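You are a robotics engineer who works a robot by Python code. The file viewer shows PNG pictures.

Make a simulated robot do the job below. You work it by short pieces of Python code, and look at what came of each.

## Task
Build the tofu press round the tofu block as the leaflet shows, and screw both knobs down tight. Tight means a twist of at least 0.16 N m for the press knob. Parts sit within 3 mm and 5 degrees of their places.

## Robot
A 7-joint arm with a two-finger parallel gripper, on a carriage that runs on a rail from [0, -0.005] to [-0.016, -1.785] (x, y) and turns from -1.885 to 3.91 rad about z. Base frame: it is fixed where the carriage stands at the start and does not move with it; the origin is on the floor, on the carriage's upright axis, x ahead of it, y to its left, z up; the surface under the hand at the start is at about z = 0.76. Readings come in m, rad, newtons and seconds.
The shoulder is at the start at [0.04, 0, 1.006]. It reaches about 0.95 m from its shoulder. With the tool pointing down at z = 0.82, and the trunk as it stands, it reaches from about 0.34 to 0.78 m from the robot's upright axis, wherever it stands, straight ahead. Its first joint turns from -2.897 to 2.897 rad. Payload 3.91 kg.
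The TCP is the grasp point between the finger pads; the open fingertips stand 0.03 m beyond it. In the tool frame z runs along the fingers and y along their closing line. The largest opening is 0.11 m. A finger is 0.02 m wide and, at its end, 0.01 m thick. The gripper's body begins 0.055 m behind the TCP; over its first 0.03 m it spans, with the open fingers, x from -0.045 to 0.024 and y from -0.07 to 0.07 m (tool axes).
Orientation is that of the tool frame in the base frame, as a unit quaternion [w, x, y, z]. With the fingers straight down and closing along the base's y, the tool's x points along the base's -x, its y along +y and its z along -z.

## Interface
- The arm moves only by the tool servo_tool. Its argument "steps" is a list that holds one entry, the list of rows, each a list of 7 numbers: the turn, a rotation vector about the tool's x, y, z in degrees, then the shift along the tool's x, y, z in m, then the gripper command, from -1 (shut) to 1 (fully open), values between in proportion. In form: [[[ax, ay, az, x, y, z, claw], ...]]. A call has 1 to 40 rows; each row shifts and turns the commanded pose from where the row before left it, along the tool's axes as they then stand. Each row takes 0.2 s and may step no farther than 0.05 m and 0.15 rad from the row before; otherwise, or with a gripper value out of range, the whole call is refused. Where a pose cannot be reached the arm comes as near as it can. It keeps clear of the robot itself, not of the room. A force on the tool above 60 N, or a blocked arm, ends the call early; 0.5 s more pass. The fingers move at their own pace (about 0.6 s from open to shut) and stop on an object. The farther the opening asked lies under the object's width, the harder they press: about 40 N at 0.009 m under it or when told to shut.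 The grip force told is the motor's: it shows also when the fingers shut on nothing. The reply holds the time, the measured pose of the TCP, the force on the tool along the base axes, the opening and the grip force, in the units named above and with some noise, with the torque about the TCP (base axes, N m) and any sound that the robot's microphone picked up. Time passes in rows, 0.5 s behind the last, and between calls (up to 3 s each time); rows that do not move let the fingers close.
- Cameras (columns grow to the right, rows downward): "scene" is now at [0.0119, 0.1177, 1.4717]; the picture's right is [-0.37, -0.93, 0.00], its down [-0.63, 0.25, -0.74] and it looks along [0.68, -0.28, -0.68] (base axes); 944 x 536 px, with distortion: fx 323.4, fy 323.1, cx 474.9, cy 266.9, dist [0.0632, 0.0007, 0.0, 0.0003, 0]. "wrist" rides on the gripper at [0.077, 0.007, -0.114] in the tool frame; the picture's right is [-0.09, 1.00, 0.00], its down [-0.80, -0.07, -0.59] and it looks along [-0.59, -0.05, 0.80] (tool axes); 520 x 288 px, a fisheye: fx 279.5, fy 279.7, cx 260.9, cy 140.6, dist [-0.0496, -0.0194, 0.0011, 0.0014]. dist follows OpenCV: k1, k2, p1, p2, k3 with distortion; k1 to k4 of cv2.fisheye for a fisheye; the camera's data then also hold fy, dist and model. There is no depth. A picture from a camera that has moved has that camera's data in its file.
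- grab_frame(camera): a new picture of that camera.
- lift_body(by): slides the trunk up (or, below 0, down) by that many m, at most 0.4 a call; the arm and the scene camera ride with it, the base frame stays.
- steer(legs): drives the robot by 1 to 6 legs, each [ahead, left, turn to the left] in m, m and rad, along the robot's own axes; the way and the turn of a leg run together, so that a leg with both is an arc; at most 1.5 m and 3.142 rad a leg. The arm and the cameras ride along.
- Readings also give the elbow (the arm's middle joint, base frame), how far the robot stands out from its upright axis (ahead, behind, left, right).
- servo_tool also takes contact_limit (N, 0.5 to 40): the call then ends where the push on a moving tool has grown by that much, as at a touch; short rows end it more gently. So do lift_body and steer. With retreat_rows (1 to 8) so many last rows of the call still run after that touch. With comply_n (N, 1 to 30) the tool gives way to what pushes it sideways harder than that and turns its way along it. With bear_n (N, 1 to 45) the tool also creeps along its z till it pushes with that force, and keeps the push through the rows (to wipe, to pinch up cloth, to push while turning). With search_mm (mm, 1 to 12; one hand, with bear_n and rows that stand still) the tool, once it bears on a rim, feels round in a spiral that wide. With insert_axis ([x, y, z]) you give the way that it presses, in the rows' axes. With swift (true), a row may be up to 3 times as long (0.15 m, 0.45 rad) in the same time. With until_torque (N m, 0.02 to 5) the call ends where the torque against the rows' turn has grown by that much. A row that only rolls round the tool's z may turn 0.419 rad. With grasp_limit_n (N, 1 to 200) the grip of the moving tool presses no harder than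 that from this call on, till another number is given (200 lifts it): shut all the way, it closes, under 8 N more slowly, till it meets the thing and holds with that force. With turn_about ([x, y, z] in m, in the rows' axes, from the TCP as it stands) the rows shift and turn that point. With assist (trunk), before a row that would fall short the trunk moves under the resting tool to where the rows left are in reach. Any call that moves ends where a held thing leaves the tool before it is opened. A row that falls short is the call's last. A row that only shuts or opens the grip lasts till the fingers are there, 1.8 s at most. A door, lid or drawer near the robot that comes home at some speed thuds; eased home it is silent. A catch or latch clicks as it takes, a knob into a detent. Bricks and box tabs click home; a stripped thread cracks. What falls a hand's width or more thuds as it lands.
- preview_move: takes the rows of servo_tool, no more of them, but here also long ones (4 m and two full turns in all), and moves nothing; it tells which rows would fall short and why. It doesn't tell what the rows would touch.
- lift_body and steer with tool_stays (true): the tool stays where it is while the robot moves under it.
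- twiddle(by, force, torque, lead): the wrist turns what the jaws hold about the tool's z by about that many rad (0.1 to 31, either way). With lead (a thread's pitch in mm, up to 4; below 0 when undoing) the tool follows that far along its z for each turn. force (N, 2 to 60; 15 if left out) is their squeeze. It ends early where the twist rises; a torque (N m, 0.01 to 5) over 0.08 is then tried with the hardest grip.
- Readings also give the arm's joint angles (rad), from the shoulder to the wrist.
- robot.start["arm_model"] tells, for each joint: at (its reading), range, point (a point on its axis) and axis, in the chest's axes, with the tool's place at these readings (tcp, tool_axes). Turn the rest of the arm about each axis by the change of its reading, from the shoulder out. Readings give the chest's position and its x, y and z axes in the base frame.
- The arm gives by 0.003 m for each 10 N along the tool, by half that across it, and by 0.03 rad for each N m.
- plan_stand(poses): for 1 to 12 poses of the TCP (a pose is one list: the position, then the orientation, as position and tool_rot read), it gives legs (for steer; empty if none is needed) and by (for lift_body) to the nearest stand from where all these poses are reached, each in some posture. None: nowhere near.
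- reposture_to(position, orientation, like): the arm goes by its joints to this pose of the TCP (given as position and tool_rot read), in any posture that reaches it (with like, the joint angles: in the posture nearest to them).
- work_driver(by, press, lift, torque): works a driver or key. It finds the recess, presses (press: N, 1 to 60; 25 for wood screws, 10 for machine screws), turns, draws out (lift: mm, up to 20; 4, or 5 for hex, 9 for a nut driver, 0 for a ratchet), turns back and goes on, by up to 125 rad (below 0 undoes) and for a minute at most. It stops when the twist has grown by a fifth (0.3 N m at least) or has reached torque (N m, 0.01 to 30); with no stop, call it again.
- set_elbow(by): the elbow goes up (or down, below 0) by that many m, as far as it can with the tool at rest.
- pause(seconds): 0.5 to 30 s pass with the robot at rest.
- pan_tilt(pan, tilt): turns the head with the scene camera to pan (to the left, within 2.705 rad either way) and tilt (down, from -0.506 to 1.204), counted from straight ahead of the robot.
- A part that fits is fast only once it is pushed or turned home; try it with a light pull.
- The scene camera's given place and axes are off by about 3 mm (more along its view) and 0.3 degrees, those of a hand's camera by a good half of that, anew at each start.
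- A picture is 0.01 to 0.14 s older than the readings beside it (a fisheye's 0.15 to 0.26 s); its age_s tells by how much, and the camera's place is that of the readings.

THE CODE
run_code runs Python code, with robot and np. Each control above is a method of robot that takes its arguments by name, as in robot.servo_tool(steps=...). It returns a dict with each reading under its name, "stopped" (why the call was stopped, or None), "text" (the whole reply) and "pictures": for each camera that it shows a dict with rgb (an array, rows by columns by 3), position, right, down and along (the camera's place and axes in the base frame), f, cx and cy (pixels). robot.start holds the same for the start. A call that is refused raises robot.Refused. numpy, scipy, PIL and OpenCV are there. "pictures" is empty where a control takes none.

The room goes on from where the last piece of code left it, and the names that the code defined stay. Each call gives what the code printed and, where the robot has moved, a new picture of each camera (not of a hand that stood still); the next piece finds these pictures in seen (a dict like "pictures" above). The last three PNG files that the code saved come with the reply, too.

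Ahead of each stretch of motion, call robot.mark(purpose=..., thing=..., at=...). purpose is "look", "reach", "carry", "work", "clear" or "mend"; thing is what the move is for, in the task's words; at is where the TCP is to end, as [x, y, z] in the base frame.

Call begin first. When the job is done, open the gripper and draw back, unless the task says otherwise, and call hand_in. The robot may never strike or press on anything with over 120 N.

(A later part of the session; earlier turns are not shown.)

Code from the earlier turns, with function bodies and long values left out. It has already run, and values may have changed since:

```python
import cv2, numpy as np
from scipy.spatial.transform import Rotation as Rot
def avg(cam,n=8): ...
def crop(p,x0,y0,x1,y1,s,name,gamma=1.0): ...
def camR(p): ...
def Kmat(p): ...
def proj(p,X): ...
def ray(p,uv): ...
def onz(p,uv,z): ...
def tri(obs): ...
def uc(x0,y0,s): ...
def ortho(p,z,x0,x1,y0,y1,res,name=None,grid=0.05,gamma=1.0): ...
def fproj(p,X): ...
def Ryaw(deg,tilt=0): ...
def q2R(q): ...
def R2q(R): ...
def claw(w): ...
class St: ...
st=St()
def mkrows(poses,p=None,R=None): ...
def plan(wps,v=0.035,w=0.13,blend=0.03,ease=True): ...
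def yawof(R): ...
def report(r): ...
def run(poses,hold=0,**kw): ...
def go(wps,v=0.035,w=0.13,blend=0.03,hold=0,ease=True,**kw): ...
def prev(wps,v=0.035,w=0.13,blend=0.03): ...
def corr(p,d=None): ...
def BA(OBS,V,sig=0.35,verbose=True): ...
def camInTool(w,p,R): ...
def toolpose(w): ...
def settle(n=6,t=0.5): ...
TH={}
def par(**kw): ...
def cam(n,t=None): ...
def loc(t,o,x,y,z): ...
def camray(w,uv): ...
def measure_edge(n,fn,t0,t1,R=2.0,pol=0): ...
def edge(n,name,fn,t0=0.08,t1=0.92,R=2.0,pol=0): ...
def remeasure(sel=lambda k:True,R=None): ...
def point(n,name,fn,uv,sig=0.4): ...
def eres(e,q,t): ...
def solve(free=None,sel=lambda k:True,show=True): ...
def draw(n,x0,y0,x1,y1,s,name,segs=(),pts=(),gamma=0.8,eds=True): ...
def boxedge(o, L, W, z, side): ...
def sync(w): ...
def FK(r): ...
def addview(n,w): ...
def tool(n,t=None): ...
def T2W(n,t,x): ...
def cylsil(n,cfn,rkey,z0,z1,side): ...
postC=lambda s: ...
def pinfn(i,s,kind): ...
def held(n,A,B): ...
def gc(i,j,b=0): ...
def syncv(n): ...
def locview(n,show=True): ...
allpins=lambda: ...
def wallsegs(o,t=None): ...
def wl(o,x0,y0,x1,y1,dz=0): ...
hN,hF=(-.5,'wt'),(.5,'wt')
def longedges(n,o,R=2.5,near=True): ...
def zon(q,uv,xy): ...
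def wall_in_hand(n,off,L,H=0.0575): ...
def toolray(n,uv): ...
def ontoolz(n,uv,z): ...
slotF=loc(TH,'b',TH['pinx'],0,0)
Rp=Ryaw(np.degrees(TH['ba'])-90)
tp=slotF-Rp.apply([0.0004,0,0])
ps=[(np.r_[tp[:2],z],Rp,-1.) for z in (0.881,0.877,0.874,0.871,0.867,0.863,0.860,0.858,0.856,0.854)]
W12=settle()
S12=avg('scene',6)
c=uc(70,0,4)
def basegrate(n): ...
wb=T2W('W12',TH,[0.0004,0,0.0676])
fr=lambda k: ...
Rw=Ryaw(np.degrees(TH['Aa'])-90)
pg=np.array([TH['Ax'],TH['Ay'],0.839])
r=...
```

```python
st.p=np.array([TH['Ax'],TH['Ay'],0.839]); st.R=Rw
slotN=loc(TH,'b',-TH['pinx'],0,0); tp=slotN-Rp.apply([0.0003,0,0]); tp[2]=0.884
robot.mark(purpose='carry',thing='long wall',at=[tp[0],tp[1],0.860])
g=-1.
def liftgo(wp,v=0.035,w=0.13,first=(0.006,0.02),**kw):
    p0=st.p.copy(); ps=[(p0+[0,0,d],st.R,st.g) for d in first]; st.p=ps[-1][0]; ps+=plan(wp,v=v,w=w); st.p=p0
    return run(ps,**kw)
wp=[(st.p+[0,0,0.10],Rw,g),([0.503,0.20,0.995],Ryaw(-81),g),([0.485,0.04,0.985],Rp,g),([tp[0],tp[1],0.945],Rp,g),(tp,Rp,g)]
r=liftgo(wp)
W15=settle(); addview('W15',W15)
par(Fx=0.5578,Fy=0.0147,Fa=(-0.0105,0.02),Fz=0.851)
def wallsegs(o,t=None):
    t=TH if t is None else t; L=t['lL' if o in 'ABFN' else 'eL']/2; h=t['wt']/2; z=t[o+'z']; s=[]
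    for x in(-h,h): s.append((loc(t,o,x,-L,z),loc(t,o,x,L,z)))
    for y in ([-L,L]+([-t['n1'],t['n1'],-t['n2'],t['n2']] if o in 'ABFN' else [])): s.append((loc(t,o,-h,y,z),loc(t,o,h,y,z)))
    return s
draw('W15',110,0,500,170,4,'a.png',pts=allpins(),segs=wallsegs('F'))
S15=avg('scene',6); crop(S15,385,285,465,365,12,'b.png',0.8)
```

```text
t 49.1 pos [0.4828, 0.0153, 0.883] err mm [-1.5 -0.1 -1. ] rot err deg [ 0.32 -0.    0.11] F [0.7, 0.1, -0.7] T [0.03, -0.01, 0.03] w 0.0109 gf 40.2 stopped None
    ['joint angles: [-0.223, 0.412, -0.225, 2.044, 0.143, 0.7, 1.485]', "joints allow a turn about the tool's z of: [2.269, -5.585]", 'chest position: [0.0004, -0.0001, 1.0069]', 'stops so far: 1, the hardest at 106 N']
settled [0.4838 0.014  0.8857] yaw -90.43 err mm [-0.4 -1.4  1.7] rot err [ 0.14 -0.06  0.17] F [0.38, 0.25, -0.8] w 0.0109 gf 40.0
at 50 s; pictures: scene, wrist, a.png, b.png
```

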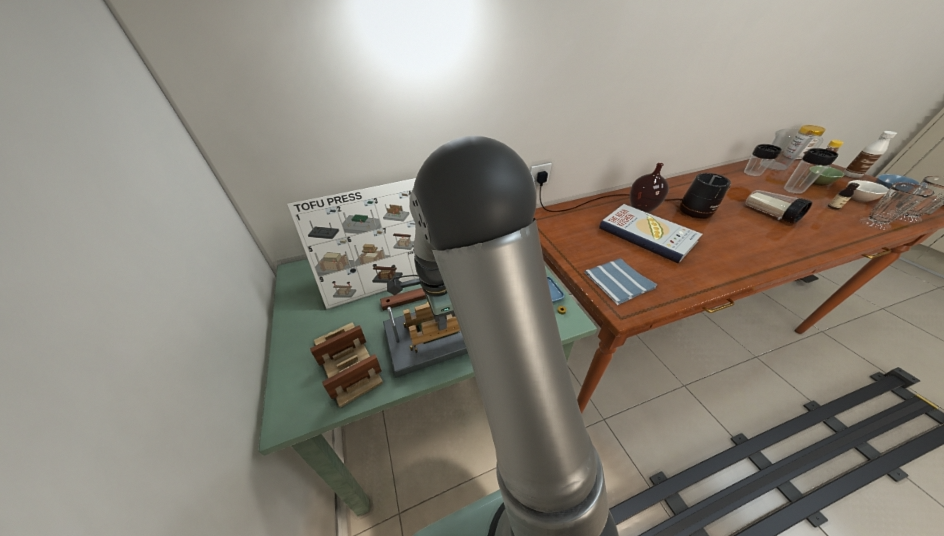

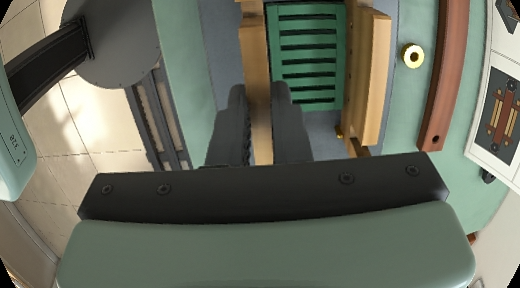

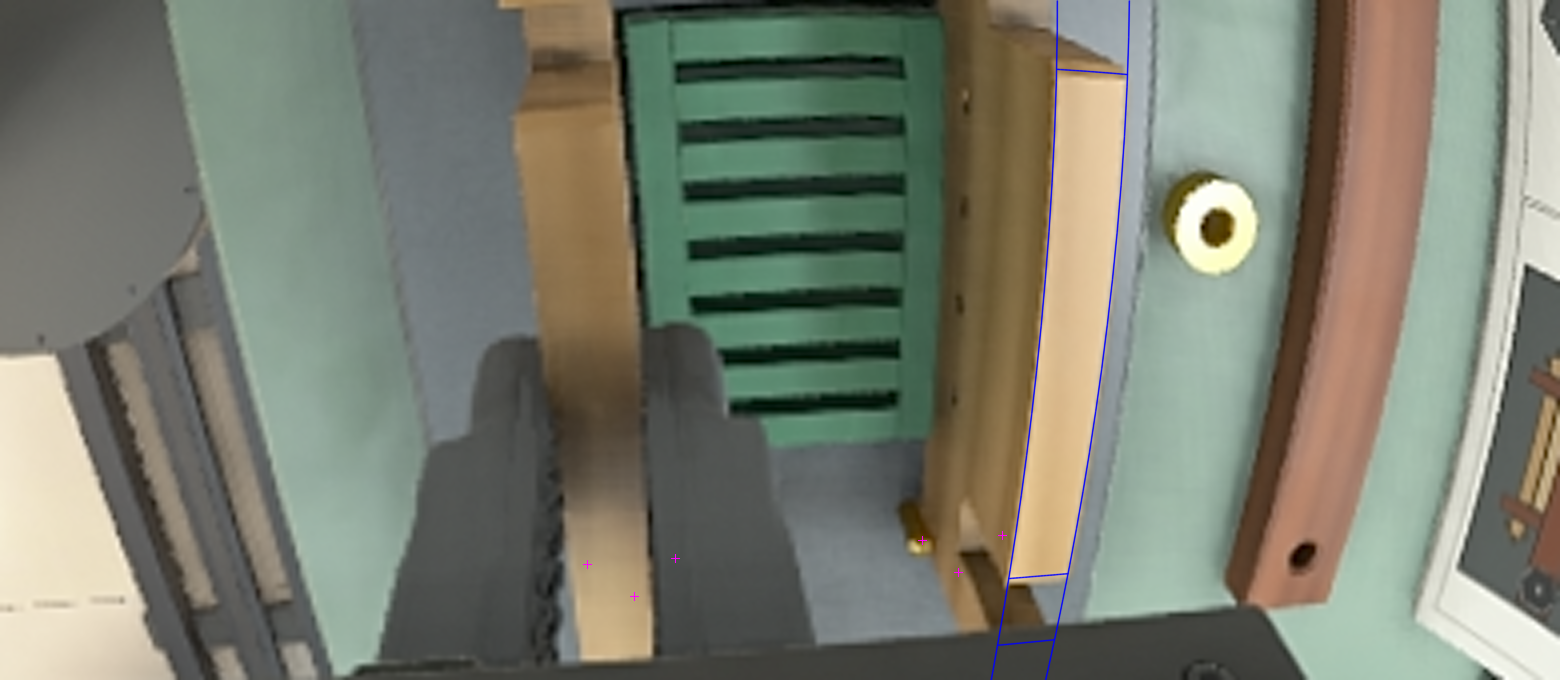

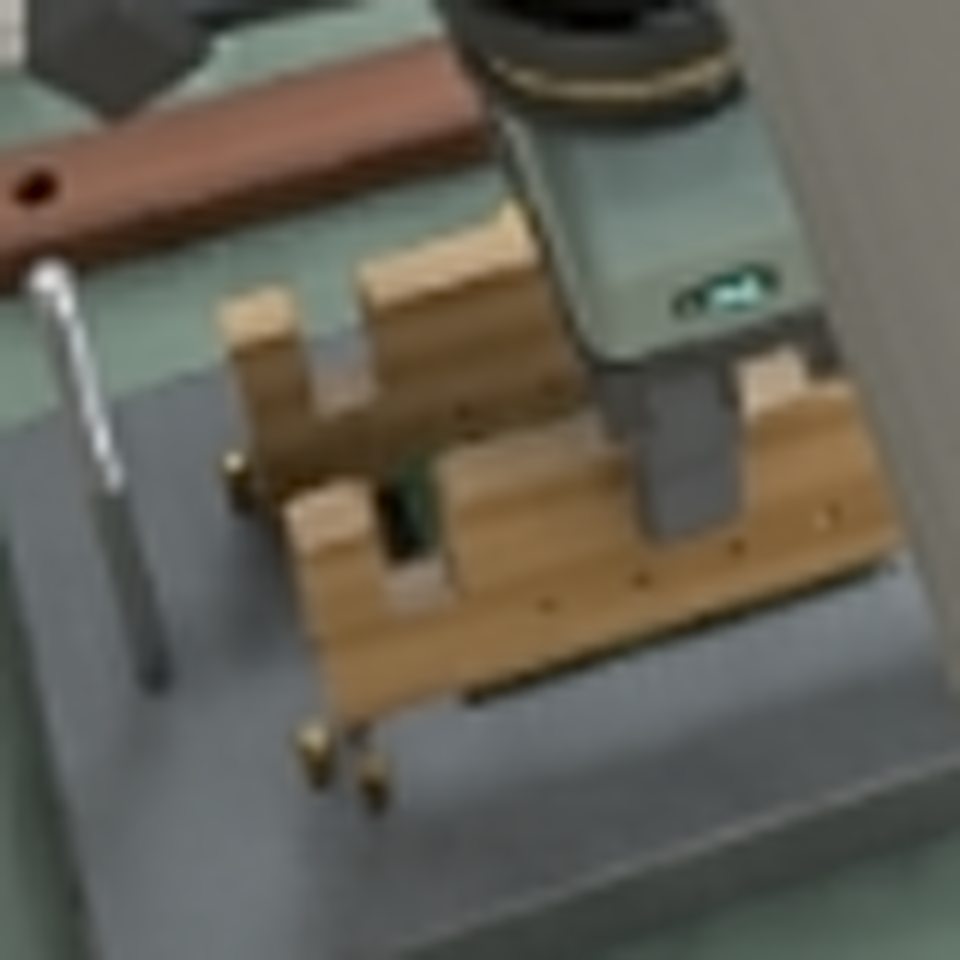

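```python
c=uc(110,0,4)
point('W15','pin0',pinfn(1,-1,'i'),c(918,546),0.6)
point('W15','wash2',lambda t:np.array([t['wbx'],t['wby'],t['wbz']]),c(1216,228),0.4)
point('W15','hr',lambda t:np.array([t['hrx'],t['hry'],t['hrz']]),c(1303,556),0.4)
locview('W15',False)
edge('W15','baseN',boxedge('b','bL','bW','bz','N'),0.35,0.7,2.5)
edge('W15','hR',boxedge('h','gL','gW','hz','R'),0.15,0.85,1.5);edge('W15','hN',boxedge('h','gL','gW','hz','N'),0.08,0.65,2);edge('W15','hF',boxedge('h','gL','gW','hz','F'),0.1,0.9,1.5);edge('W15','hL',boxedge('h','gL','gW','hz','L'),0.35,0.92,1.5)
locview('W15')
edge('W15','FsN',wl('F',hN,(-1,'n1'),hN,(1,'n1')),0.03,0.97,2); edge('W15','FsF',wl('F',hF,(-1,'n1'),hF,(1,'n1')),0.03,0.97,2)
edge('W15','Fn1R',wl('F',hN,(-1,'n1'),hF,(-1,'n1')),0.25,0.75,2);edge('W15','Fn1L',wl('F',hN,(1,'n1'),hF,(1,'n1')),0.25,0.75,2)
solve(lambda k:k[0]=='F',lambda k:k[0]=='W15')
draw('W15',110,0,500,170,4,'a.png')
```

```text
W15 tool [0.4839 0.0147 0.885 ] yaw -90.42 z axis [ 0.0007  0.0029 -1.    ] corr mm [ 0.0378  0.686  -0.7421]

edges>0.35px: []
pts>0.7px: []
W15 tool [0.4846 0.0144 0.8843] yaw -90.42 z axis [ 0.001   0.0028 -1.    ] corr mm [ 0.7518  0.3549 -1.4456]
Fx 558.0±0.2; Fy 14.4±0.2; Fa -9.1±4.0; Fz 850.4±0.4
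edges>0.35px: []
pts>0.7px: []
at 50 s; pictures: a.png
```

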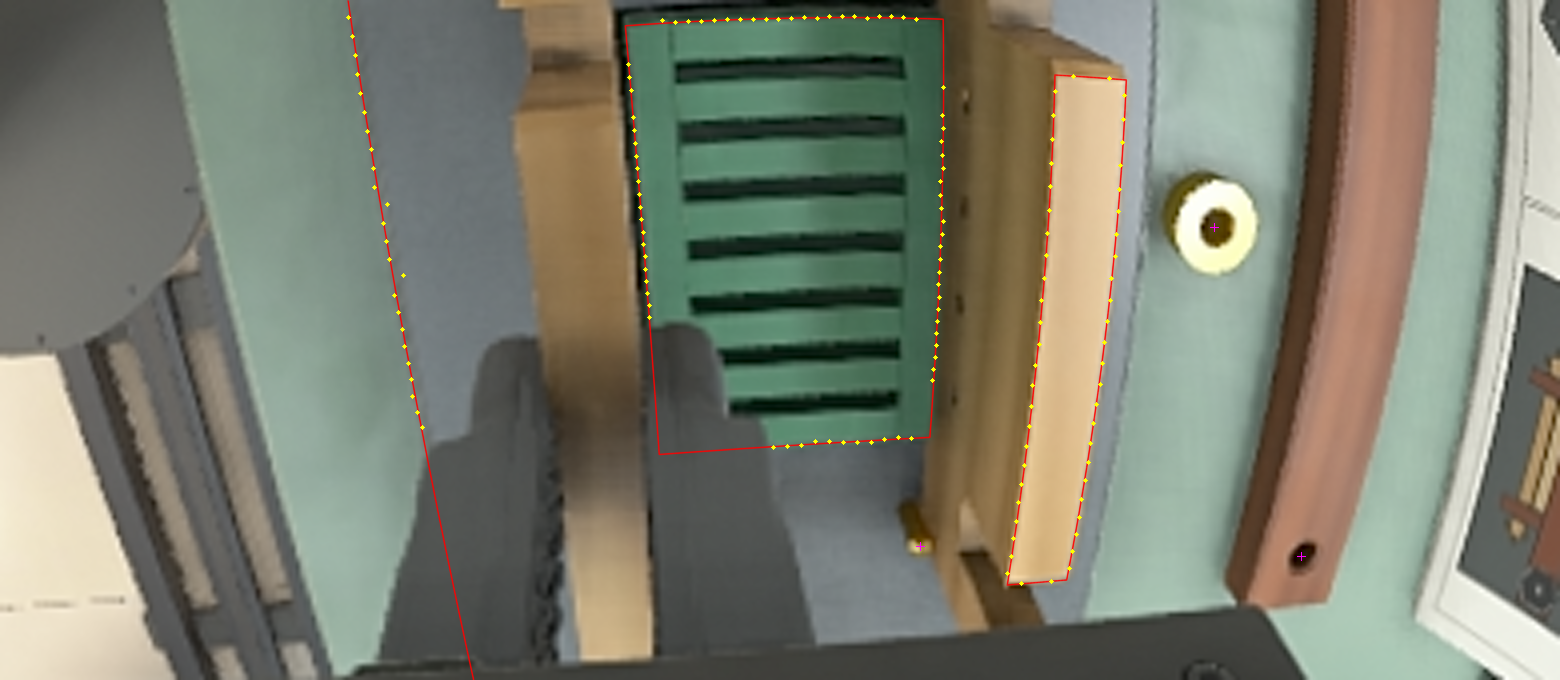

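```python
syncv('W15')
tp=np.array([slotN[0],slotN[1]-0.0004]); print(tp)
ps=[(np.r_[tp,z],Rp,-1.) for z in (0.881,0.878,0.875,0.872,0.868,0.864,0.862,0.8605,0.859,0.8575,0.856)]
r=run(ps,contact_limit=8)
W16=settle(); addview('W16',W16)
def locF(n,R=2.5):
    edge(n,'FsN',wl('F',hN,(-1,'n1'),hN,(1,'n1')),0.15,0.97,R); edge(n,'FsF',wl('F',hF,(-1,'n1'),hF,(1,'n1')),0.15,0.97,R)
    edge(n,'Fn1L',wl('F',hN,(1,'n1'),hF,(1,'n1')),0.25,0.75,R)
    edge(n,'baseN',boxedge('b','bL','bW','bz','N'),0.35,0.7,R)
    edge(n,'hN',boxedge('h','gL','gW','hz','N'),0.08,0.55,R)
locF('W16',3); locview('W16',False); remeasure(lambda k:k[0]=='W16',1.5); locview('W16')
print('foot',T2W('W16',TH,[0.0002,0,0.070]))
draw('W16',110,0,500,170,4,'a.png',pts=allpins())
S16=avg('scene',6); crop(S16,385,285,465,365,12,'b.png',0.8)
```

```text
[0.4843 0.0153]
t 52.1 pos [0.4838, 0.0148, 0.8608] err mm [-0.5 -0.5  4.8] rot err deg [ 0.32 -0.    0.11] F [0.8, -0.6, -0.8] T [0.0, 0.04, 0.02] w 0.0109 gf 40.3 stopped stopped in row 10: the force on the tool changed by as much as was asked; the commanded pose now lies on the row's line, as far along as the tool got
    ['joint angles: [-0.213, 0.456, -0.213, 2.058, 0.162, 0.644, 1.47]', "joints allow a turn about the tool's z of: [2.269, -5.585]", 'chest position: [0.0003, -0.0001, 1.0068]', 'stops so far: 1, the hardest at 106 N', "stopped in row 10: the force on the tool changed by as much as was asked; the commanded pose now lies on the row's line, as far along as the tool got"]
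settled [0.4837 0.0146 0.8614] yaw -90.55 err mm [-0.1 -0.2  0.6] rot err [-0.22  0.04 -0.07] F [-0.04, -0.02, 0.43] w 0.0109 gf 40.3
W16 tool [0.4847 0.015  0.8613] yaw -90.54 z axis [-0.0005  0.0019 -1.    ] corr mm [ 0.9861  0.4565 -0.0524]

edges>0.35px: []
pts>0.7px: []
W16 tool [0.4847 0.015  0.8613] yaw -90.54 z axis [-0.0005  0.002  -1.    ] corr mm [ 1.0103  0.4062 -0.1079]
foot [0.4846 0.0153 0.7913]
at 53 s; pictures: scene, wrist, a.png, b.png
```

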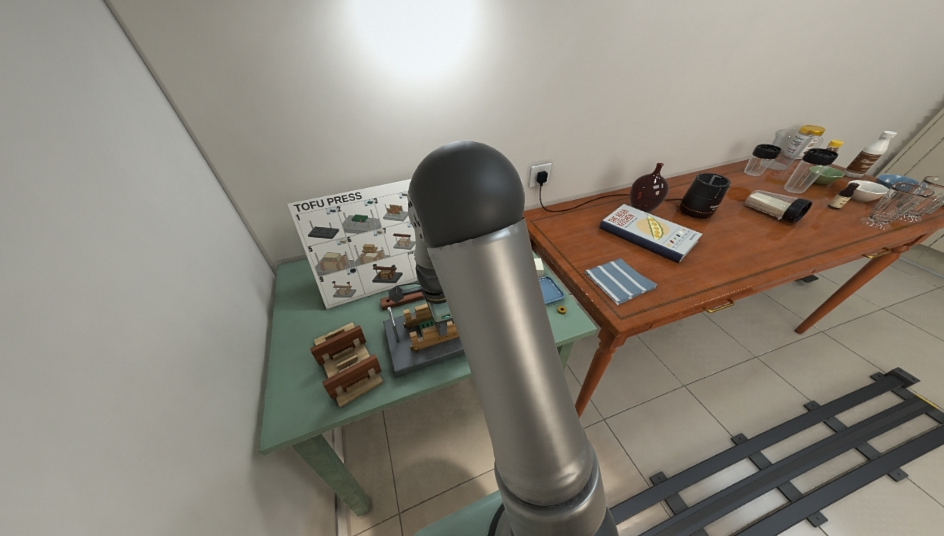

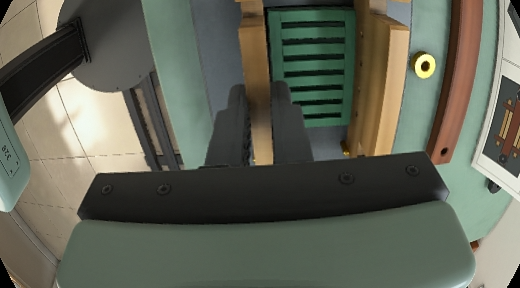

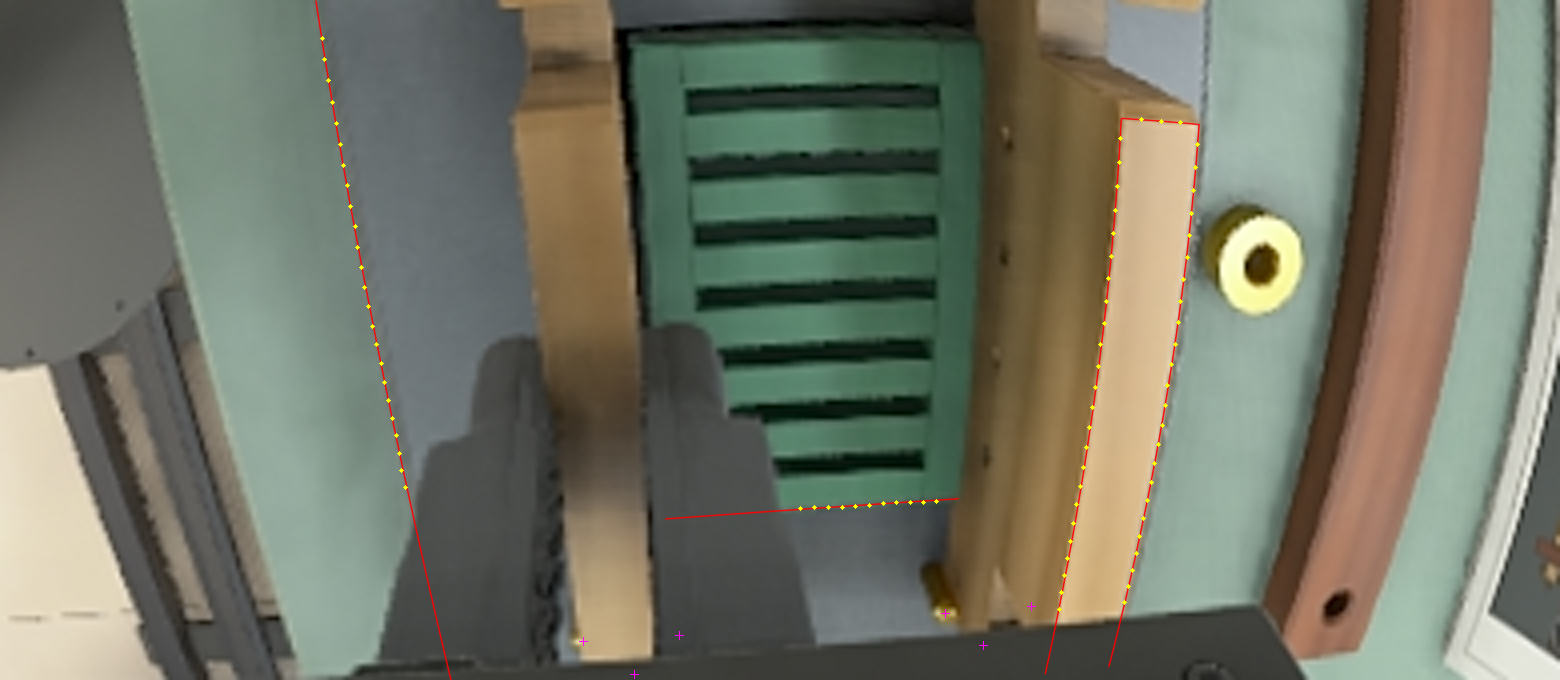

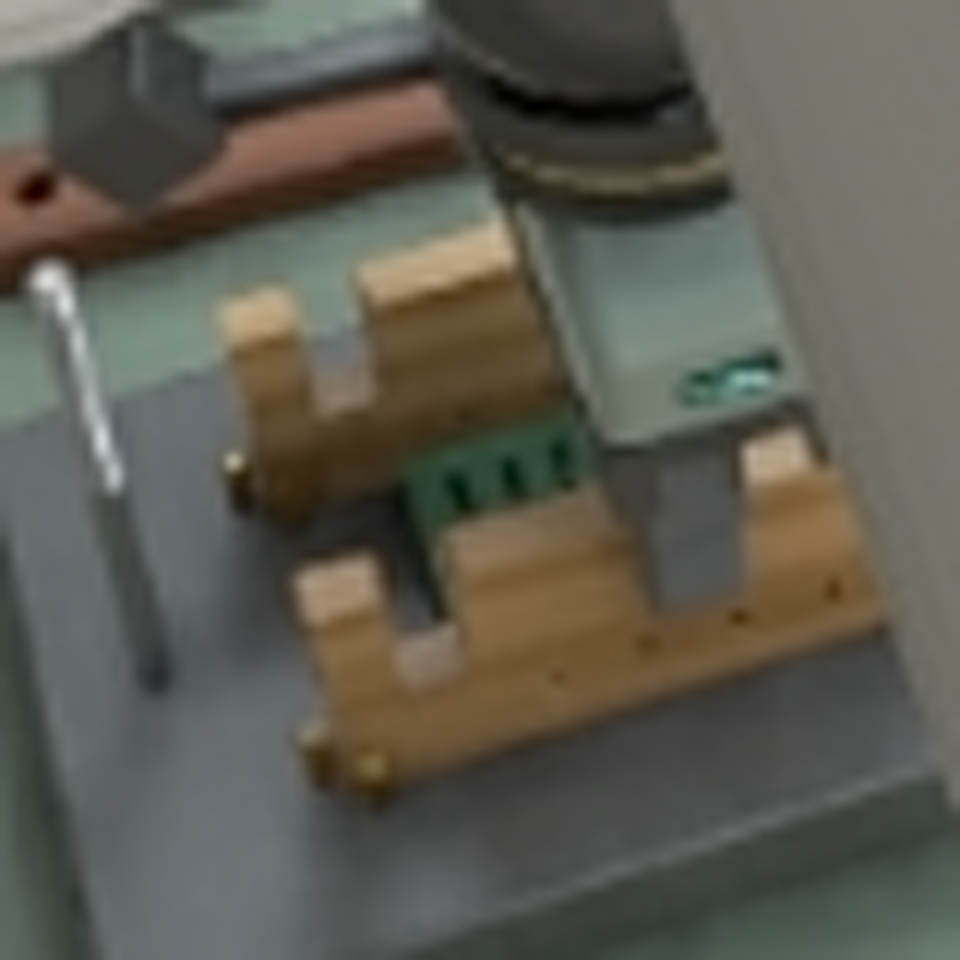

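```python
syncv('W16'); par(Nx=0.4846,Ny=0.0153,Na=(-0.0095,0.02),Nz=0.8504)
robot.mark(purpose='clear',thing='long wall',at=[0.485,0.015,0.93])
r=run([(st.p.copy(),st.R,claw(0.034))])
pD=np.array([TH['Dx'],TH['Dy'],0.878]); Rw=Ryaw(np.degrees(TH['Da'])-90); g=claw(0.034)
robot.mark(purpose='reach',thing='end wall',at=[pD[0],pD[1],0.849])
wp=[(np.r_[st.p[:2],0.945],Rp,g),([0.494,0.05,0.98],Rp,g),([0.552,0.225,0.975],Rw,g),(pD+[0,0,0.05],Rw,g),(pD,Rw,g)]
r=go(wp,v=0.035)
W17=settle(); addview('W17',W17)
draw('W17',30,0,410,170,4,'a.png',segs=sum([wallsegs(o) for o in 'CD'],[]))
```

```text
t 53.1 pos [0.4839, 0.015, 0.8611] err mm [-0.8  0.  -0.2] rot err deg [0.05 0.13 0.05] F [0.1, -0.3, 0.4] T [0.02, -0.01, -0.01] w 0.0339 gf 0.1 stopped None
    ['mean force: [-0.15, -0.36, -0.02]', 'joint angles: [-0.216, 0.456, -0.216, 2.056, 0.159, 0.648, 1.475]', "joints allow a turn about the tool's z of: [2.269, -5.585]", 'chest position: [0.0003, -0.0001, 1.0068]', 'stops so far: 1, the hardest at 106 N']
t 56.4 pos [0.5588, 0.2535, 0.8778] err mm [-0.7  1.7 -0.2] rot err deg [-0.27  0.21 -0.09] F [0.9, -0.3, -0.8] T [-0.01, -0.01, -0.01] w 0.0339 gf 0.2 stopped None
    ['joint angles: [-0.531, 0.696, -0.108, 1.543, 0.087, 0.913, 1.742]', "joints allow a turn about the tool's z of: [1.92, -5.585]", 'chest position: [0.0003, -0.0001, 1.0069]', 'stops so far: 1, the hardest at 106 N']
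settled [0.5585 0.2531 0.8784] yaw -77.23 err mm [-1.   1.4  0.4] rot err [-0.09  0.18  0.02] F [-0.21, -0.01, 0.03] w 0.0339 gf 0.2
at 57 s; pictures: scene, wrist, a.png
```

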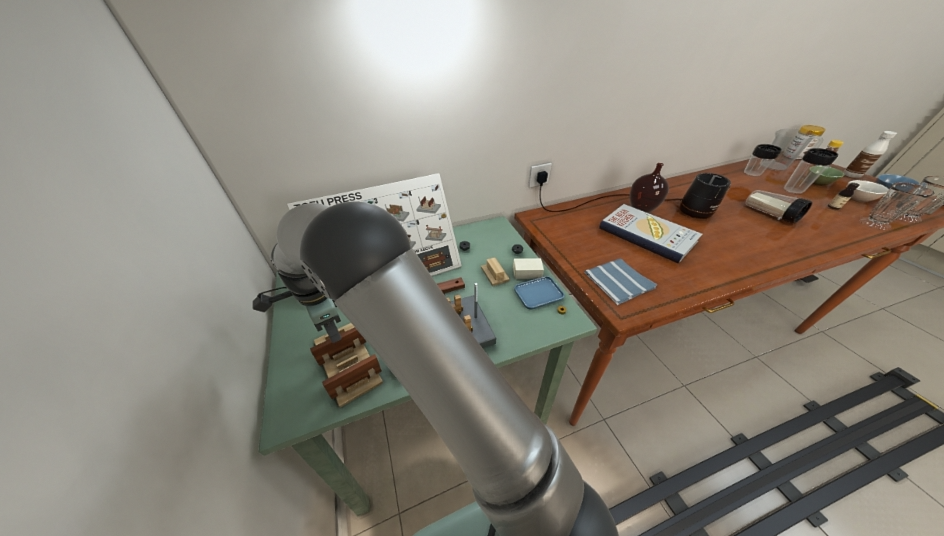

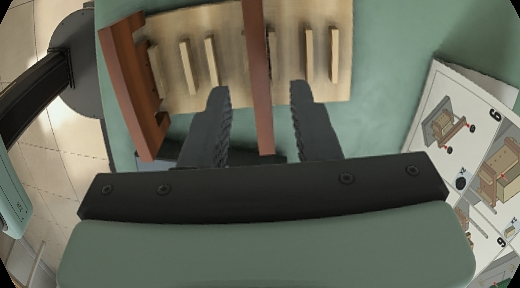

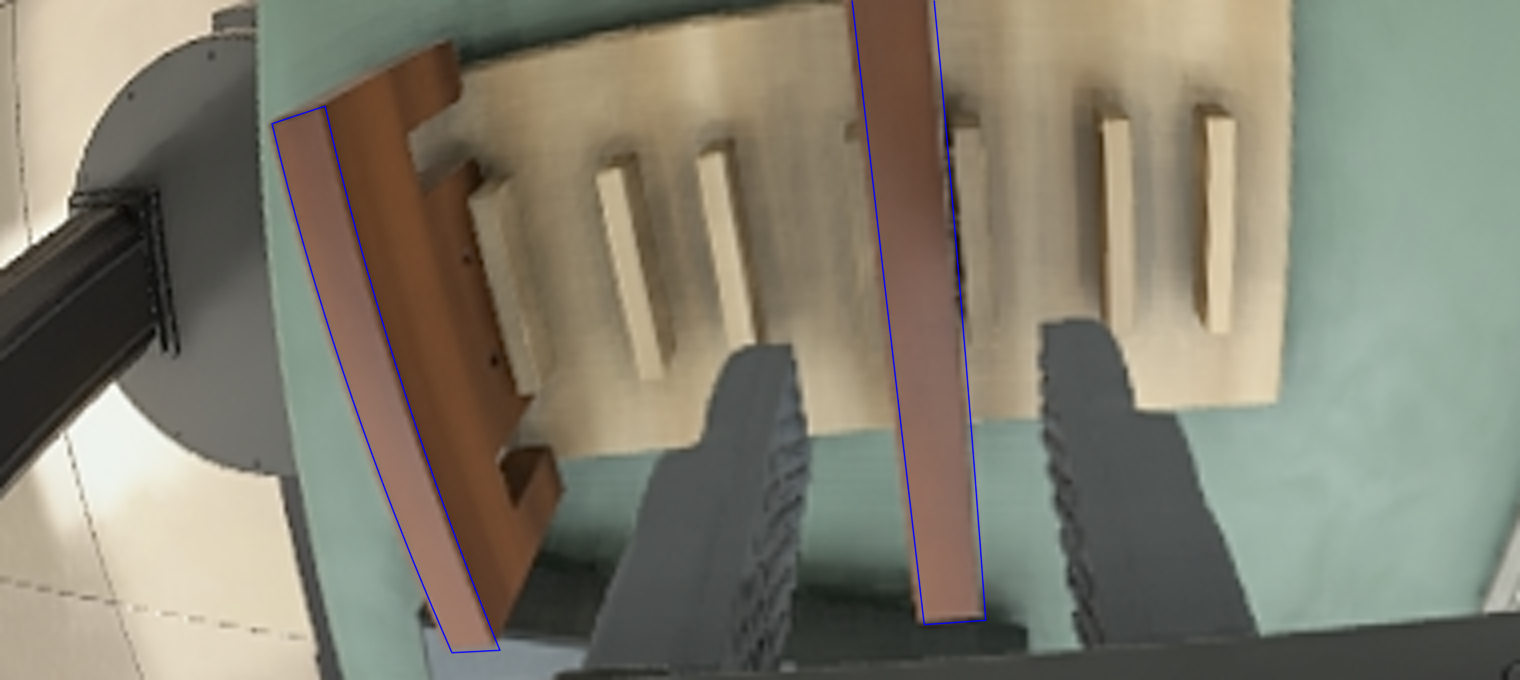

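```python
def endedges(n,o,R=2.5,t0=0.03,t1=0.97,ends='LR'):
    edge(n,o+'sN',wl(o,hN,(-.5,'eL'),hN,(.5,'eL')),t0,t1,R);edge(n,o+'sF',wl(o,hF,(-.5,'eL'),hF,(.5,'eL')),t0,t1,R)
    if 'L' in ends: edge(n,o+'L',wl(o,hN,(.5,'eL'),hF,(.5,'eL')),0.25,0.75,R)
    if 'R' in ends: edge(n,o+'R',wl(o,hN,(-.5,'eL'),hF,(-.5,'eL')),0.25,0.75,R)
endedges('W17','D',t1=0.93,ends='R'); endedges('W17','C')
locview('W17',False); remeasure(lambda k:k[0]=='W17',1.5)
solve(lambda k:k[0] in 'CD' or k=='eL' or any(k.startswith(n+'_') for n in('W17','W13','W10','W9')),lambda k:k[1][0] in 'ABCD')
print(tool('W17')[0]); draw('W17',30,0,410,170,4,'a.png')
syncv('W17')
Rw=Ryaw(np.degrees(TH['Da'])-90); pg=np.array([TH['Dx'],TH['Dy'],0.8485])
r=go([(pg+[0,0,0.014],Rw,st.g),(pg,Rw,claw(0.028))],v=0.012,contact_limit=6)
if not r['stopped']:
    r=run([(pg,Rw,-1.0)])
    W18=settle(); addview('W18',W18)
    endedges('W18','C',R=4,t0=0.2,ends='L'); locview('W18',False); remeasure(lambda k:k[0]=='W18',1.5); locview('W18')
    p,M=tool('W18'); offD=M.T@(np.array([TH['Dx'],TH['Dy'],TH['Dz']])-p); print('in hand',offD)
    draw('W18',30,0,410,170,4,'b.png',segs=wallsegs('D'))
```

```text
W17 tool [0.5595 0.2526 0.8784] yaw -77.21 z axis [-0.0029 -0.0018 -1.    ] corr mm [ 1.0007 -0.5086  0.0489]
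eL 115.3±0.3; Cx 462.6±0.2; Cy 230.2±0.2; Ca 223.1±2.7; Cz 829.2±0.3; Dx 559.6±0.1; Dy 251.9±0.2; Da 223.6±2.2; Dz 829.1±0.2
edges>0.35px: [(('W9', 'Bn1R'), -0.39), (('W9', 'An2R'), 0.49), (('W10', 'An1L'), -0.46), (('W13', 'AsN'), -0.45), (('W13', 'AsF'), 0.46), (('W13', 'An1R'), -0.51), (('W13', 'An2R'), 0.37), (('W17', 'DsN'), -0.44), (('W17', 'DsF'), 0.46)]
pts>0.7px: [(('W6', 'CNL'), [-0.1, -1.3]), (('S0', 'CNL'), [-0.8, 0.2]), (('W6', 'BFR'), [-1.8, -0.0]), (('W6', 'BFL'), [-0.8, 0.1]), (('W6', 'An1-1'), [0.9, -0.1]), (('W6', 'An21'), [1.1, 0.2]), (('W6', 'Bn1-1'), [1.1, 0.0])]
[0.5596 0.2528 0.8785]
t 58.9 pos [0.5597, 0.2525, 0.8478] err mm [ 0.1  0.6 -0.7] rot err deg [-0.3  -0.2  -0.06] F [-0.8, -0.5, 0.5] T [0.01, 0.0, -0.01] w 0.028 gf 0.0 stopped None
    ['joint angles: [-0.531, 0.737, -0.11, 1.562, 0.091, 0.846, 1.738]', "joints allow a turn about the tool's z of: [1.92, -5.585]", 'chest position: [0.0003, -0.0001, 1.0069]', 'stops so far: 1, the hardest at 106 N']
t 59.4 pos [0.5598, 0.2525, 0.8478] err mm [ 0.2  0.6 -0.7] rot err deg [-0.3  -0.2  -0.06] F [1.2, 0.3, -0.2] T [-0.03, -0.03, 0.01] w 0.0107 gf 39.9 stopped None
    ['mean force: [0.13, 0.37, -0.14]', 'joint angles: [-0.531, 0.737, -0.11, 1.562, 0.091, 0.846, 1.738]', "joints allow a turn about the tool's z of: [1.92, -5.585]", 'chest position: [0.0003, -0.0001, 1.0069]', 'stops so far: 1, the hardest at 106 N']
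settled [0.5584 0.2509 0.849 ] yaw -77.31 err mm [-1.2 -1.   0.5] rot err [-0.39 -0.21 -0.12] F [0.06, -0.13, 0.01] w 0.0107 gf 40.1
W18 tool [0.5597 0.2511 0.8481] yaw -77.29 z axis [ 0.0041 -0.0066 -1.    ] corr mm [ 1.2759  0.2042 -0.8725]

edges>0.35px: []
pts>0.7px: []
W18 tool [0.5598 0.2509 0.8481] yaw -77.29 z axis [ 0.0041 -0.0067 -1.    ] corr mm [ 1.3569 -0.0601 -0.8465]
in hand [ 0.0012 -0.      0.019 ]
at 60 s; pictures: scene, wrist, a.png, b.png
```

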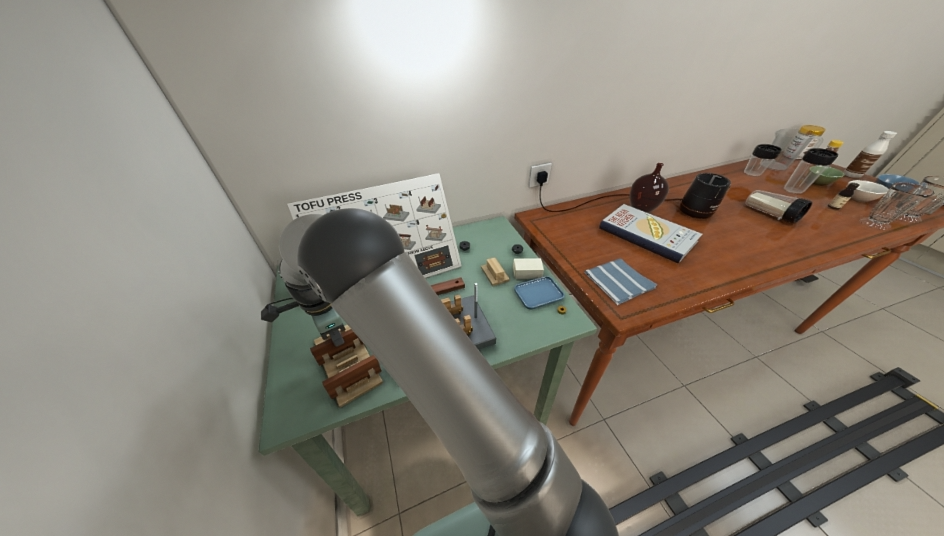

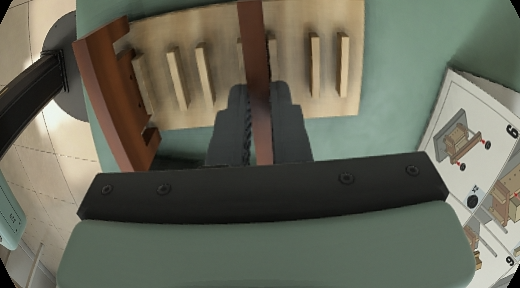

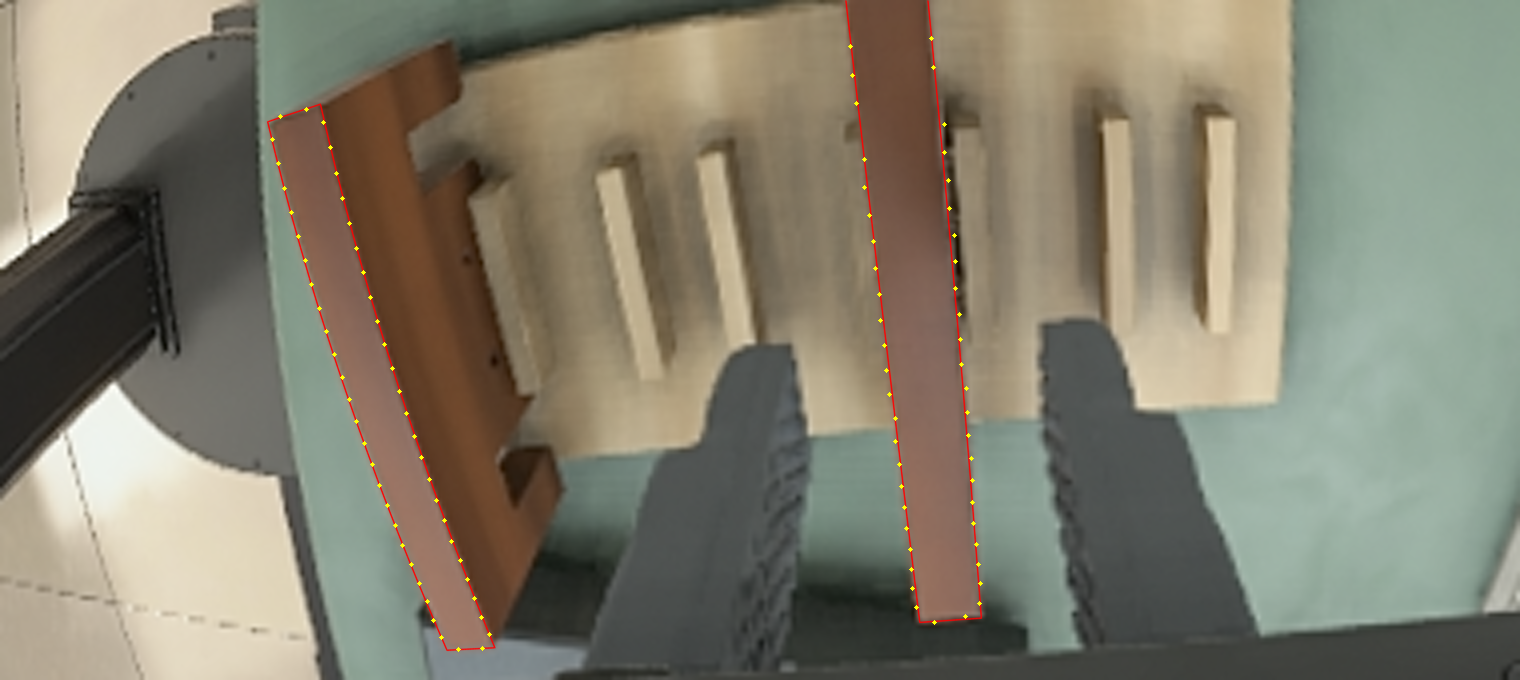

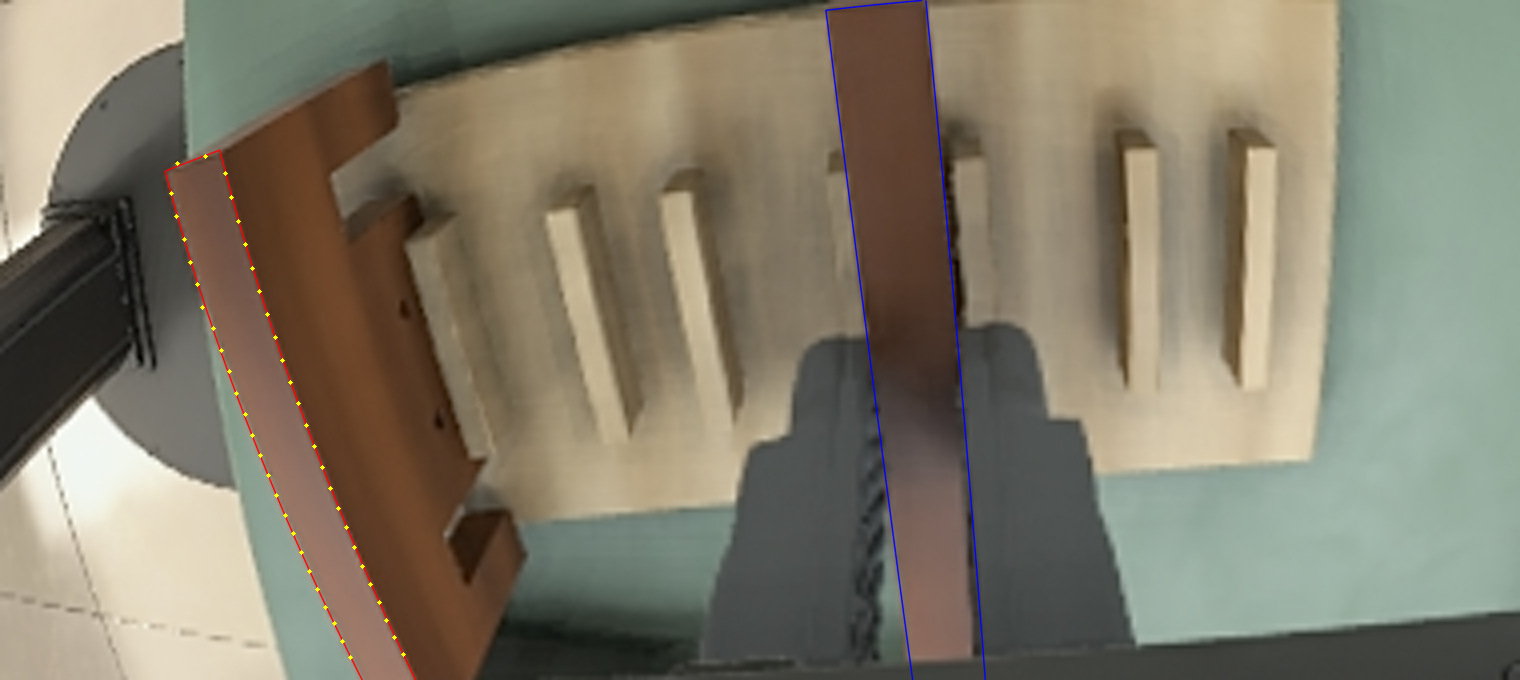

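```python
syncv('W18')
def levelR(n,yaw):
    """tool orientation at that yaw which keeps what was picked in view n level (pitch about the closing line only)"""
    p,M=tool(n); dz=M.T@np.array([0,0,-1.]); return Ryaw(yaw)*Rot.from_rotvec([0,-np.arctan2(dz[0],dz[2]),0])
Re=levelR('W18',-0.68); print(Re.apply(tool('W18')[1].T@[0,0,-1.]))
par(mx=0.5213,my=0.01485,ma=(-0.0115,0.02))
eR=loc(TH,'m',0,-0.053,0); tp=eR-Re.apply([offD[0],0,offD[2]]); tp[2]=0.936; print(tp)
robot.mark(purpose='carry',thing='end wall',at=[tp[0],tp[1],0.870])
g=-1.
wp=[(st.p+[0,0,0.10],Rw,g),([0.555,0.20,1.015],Ryaw(-62),g),([0.527,0.0,1.01],Ryaw(-6),g),([tp[0],tp[1],0.98],Re,g),(tp,Re,g)]
r=liftgo(wp)
W19=settle(); addview('W19',W19)
draw('W19',70,0,460,170,4,'a.png',pts=allpins(),segs=wallsegs('F')+wallsegs('N'))
S19=avg('scene',6); crop(S19,385,265,495,375,9,'b.png',0.8)
```

```text
[-0.     -0.0025 -1.    ]
[ 0.5217 -0.0382  0.936 ]
t 64.2 pos [0.5195, -0.0357, 0.9341] err mm [-2.2  2.5 -1.9] rot err deg [ 0.46  0.08 -0.12] F [-0.4, -0.6, -0.6] T [0.02, 0.01, -0.01] w 0.0107 gf 39.9 stopped None
    ['joint angles: [0.075, 0.396, -0.003, 1.878, 0.01, 0.864, -0.072]', "joints allow a turn about the tool's z of: [4.014, -3.84]", 'chest position: [0.0003, -0.0001, 1.0069]', 'stops so far: 1, the hardest at 106 N']
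settled [ 0.5212 -0.0355  0.9331] yaw -0.77 err mm [-0.5  2.7 -2.9] rot err [ 0.24  0.02 -0.09] F [-0.01, 0.29, -0.47] w 0.0107 gf 39.9
at 65 s; pictures: scene, wrist, a.png, b.png
```

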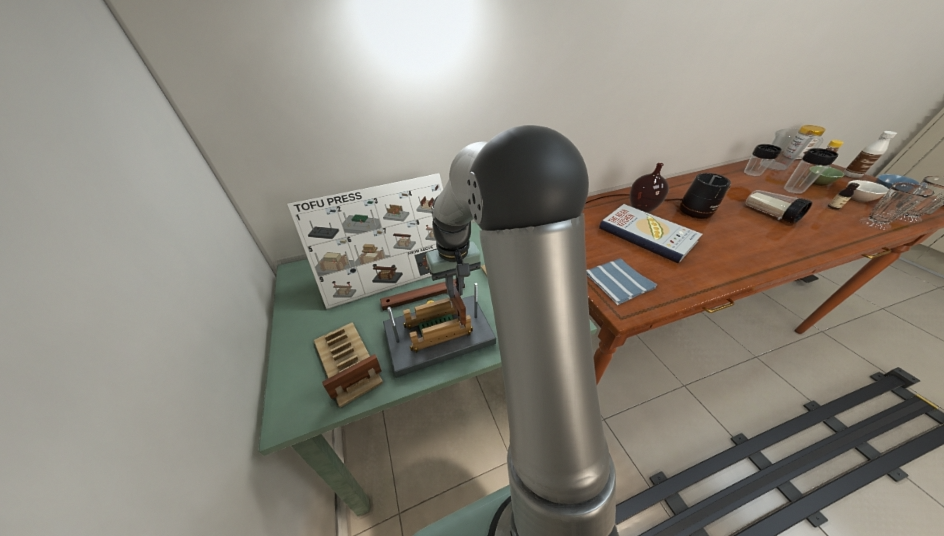

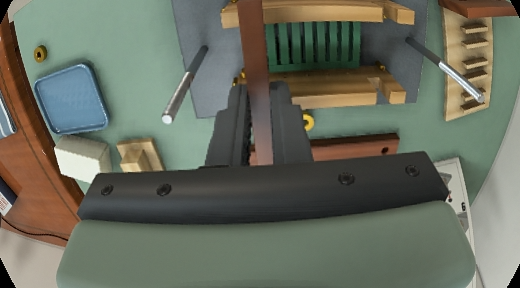

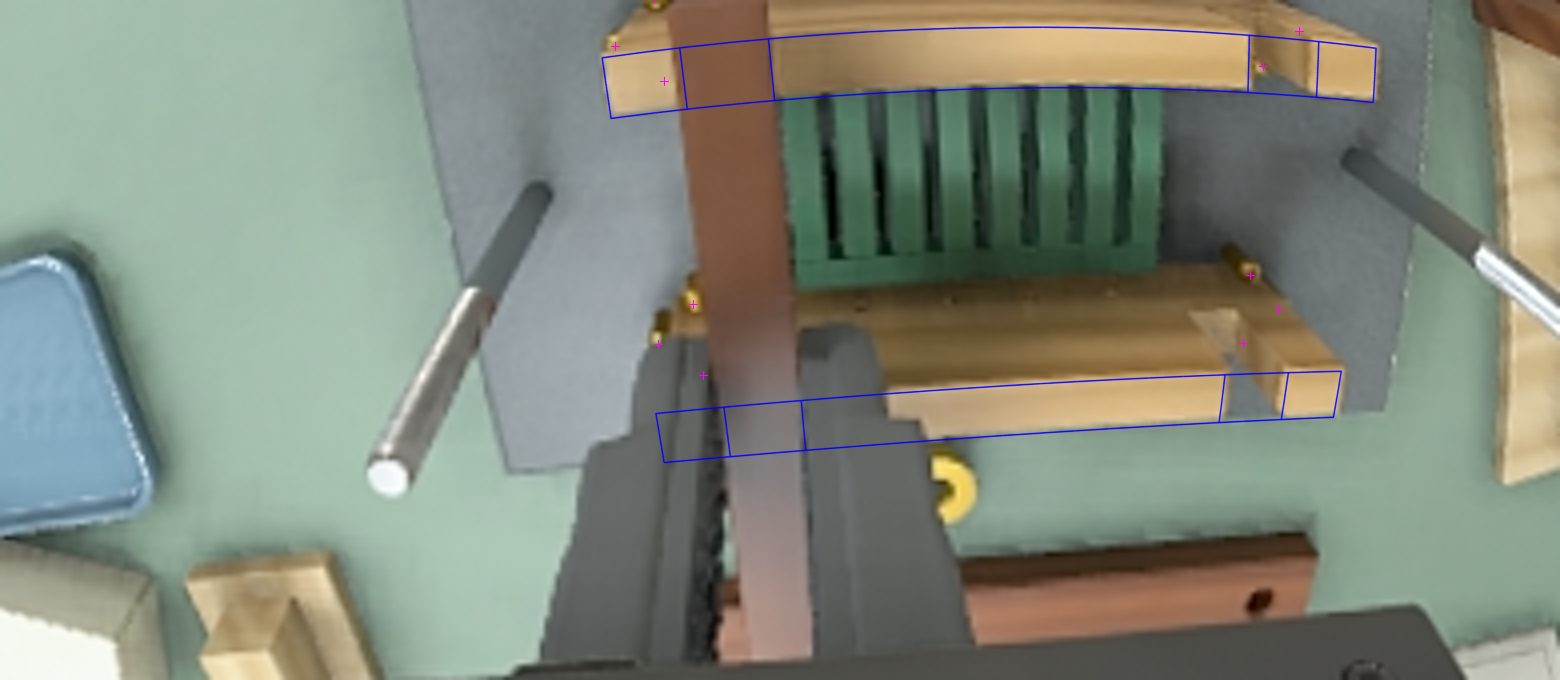

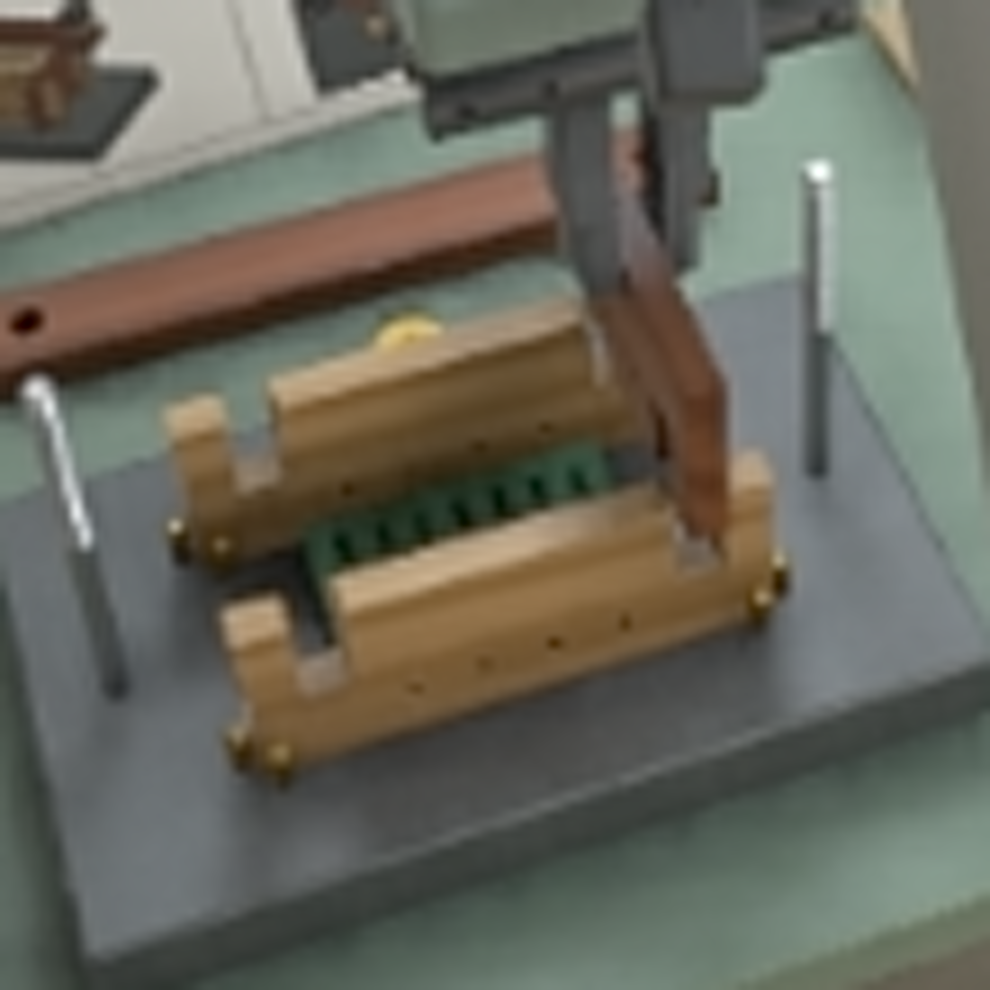

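```python
def across(o,s,k): return wl(o,hN,(s if k!='lL' else s*.5,k),hF,(s if k!='lL' else s*.5,k))
n='W19'
for o,t0 in (('N',0.05),('F',0.25)):
    edge(n,o+'sN',wl(o,hN,(-1,'n1'),hN,(1,'n1')),t0,0.97,2); edge(n,o+'sF',wl(o,hF,(-1,'n1'),hF,(1,'n1')),t0,0.97,2)
    edge(n,o+'n1L',across(o,1,'n1'),0.25,0.75,1.5); edge(n,o+'endL',across(o,1,'lL'),0.25,0.75,2)
edge(n,'NendR',across('N',-1,'lL'),0.25,0.75,2)
c=uc(70,0,4)
point(n,'ptR',postC(-1),c(389,478),0.4)
for s in (-1,1):
    for sd in (-1,1): edge(n,'postb%d%d'%(s,sd),cylsil(n,postC(s),'postr',0.795,0.848,sd),0,1,R=2)
point(n,'hl',lambda t:np.array([t['hlx'],t['hly'],t['hlz']]),c(1260,601),0.4)
edge(n,'baseR',boxedge('b','bL','bW','bz','R'),0.25,0.95,2);edge(n,'baseL',boxedge('b','bL','bW','bz','L'),0.3,0.95,2)
edge(n,'hF',boxedge('h','gL','gW','hz','F'),0.1,0.6,1.5)
fr=lambda k:k[0] in 'NF' or k.startswith('W19_') or k.startswith('W15_') or k.startswith('W16_') or k in('lL','hlx','hly','hlz')
sel=lambda k:k[0] in('W19','W15','W16') or k[1]=='bar holeL'
solve(fr,sel,False); remeasure(lambda k:k[0]=='W19',1.2); solve(fr,sel)
p,M=tool(n); print(p,M[:,2],yawof(Rot.from_matrix(M)))
draw(n,70,0,520,170,3,'a.png')
crop(W19,225,0,285,50,14,'b.png',0.8)
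```

```text
hlx 680.2±1.4; hly 117.1±0.9; hlz 778.8±1.6; lL 149.2±0.5; Fx 557.6±0.2; Fy 14.7±0.1; Fa -9.2±2.8; Fz 851.0±0.3; Nx 484.1±0.2; Ny 15.3±0.3; Na -9.2±4.4; Nz 851.1±0.7
edges>0.35px: [(('W19', 'baseL'), 0.6)]
pts>0.7px: []
[ 0.5213 -0.0361  0.9342] [ 0.0075  0.0051 -1.    ] -0.810110426574346
at 65 s; pictures: a.png, b.png
```

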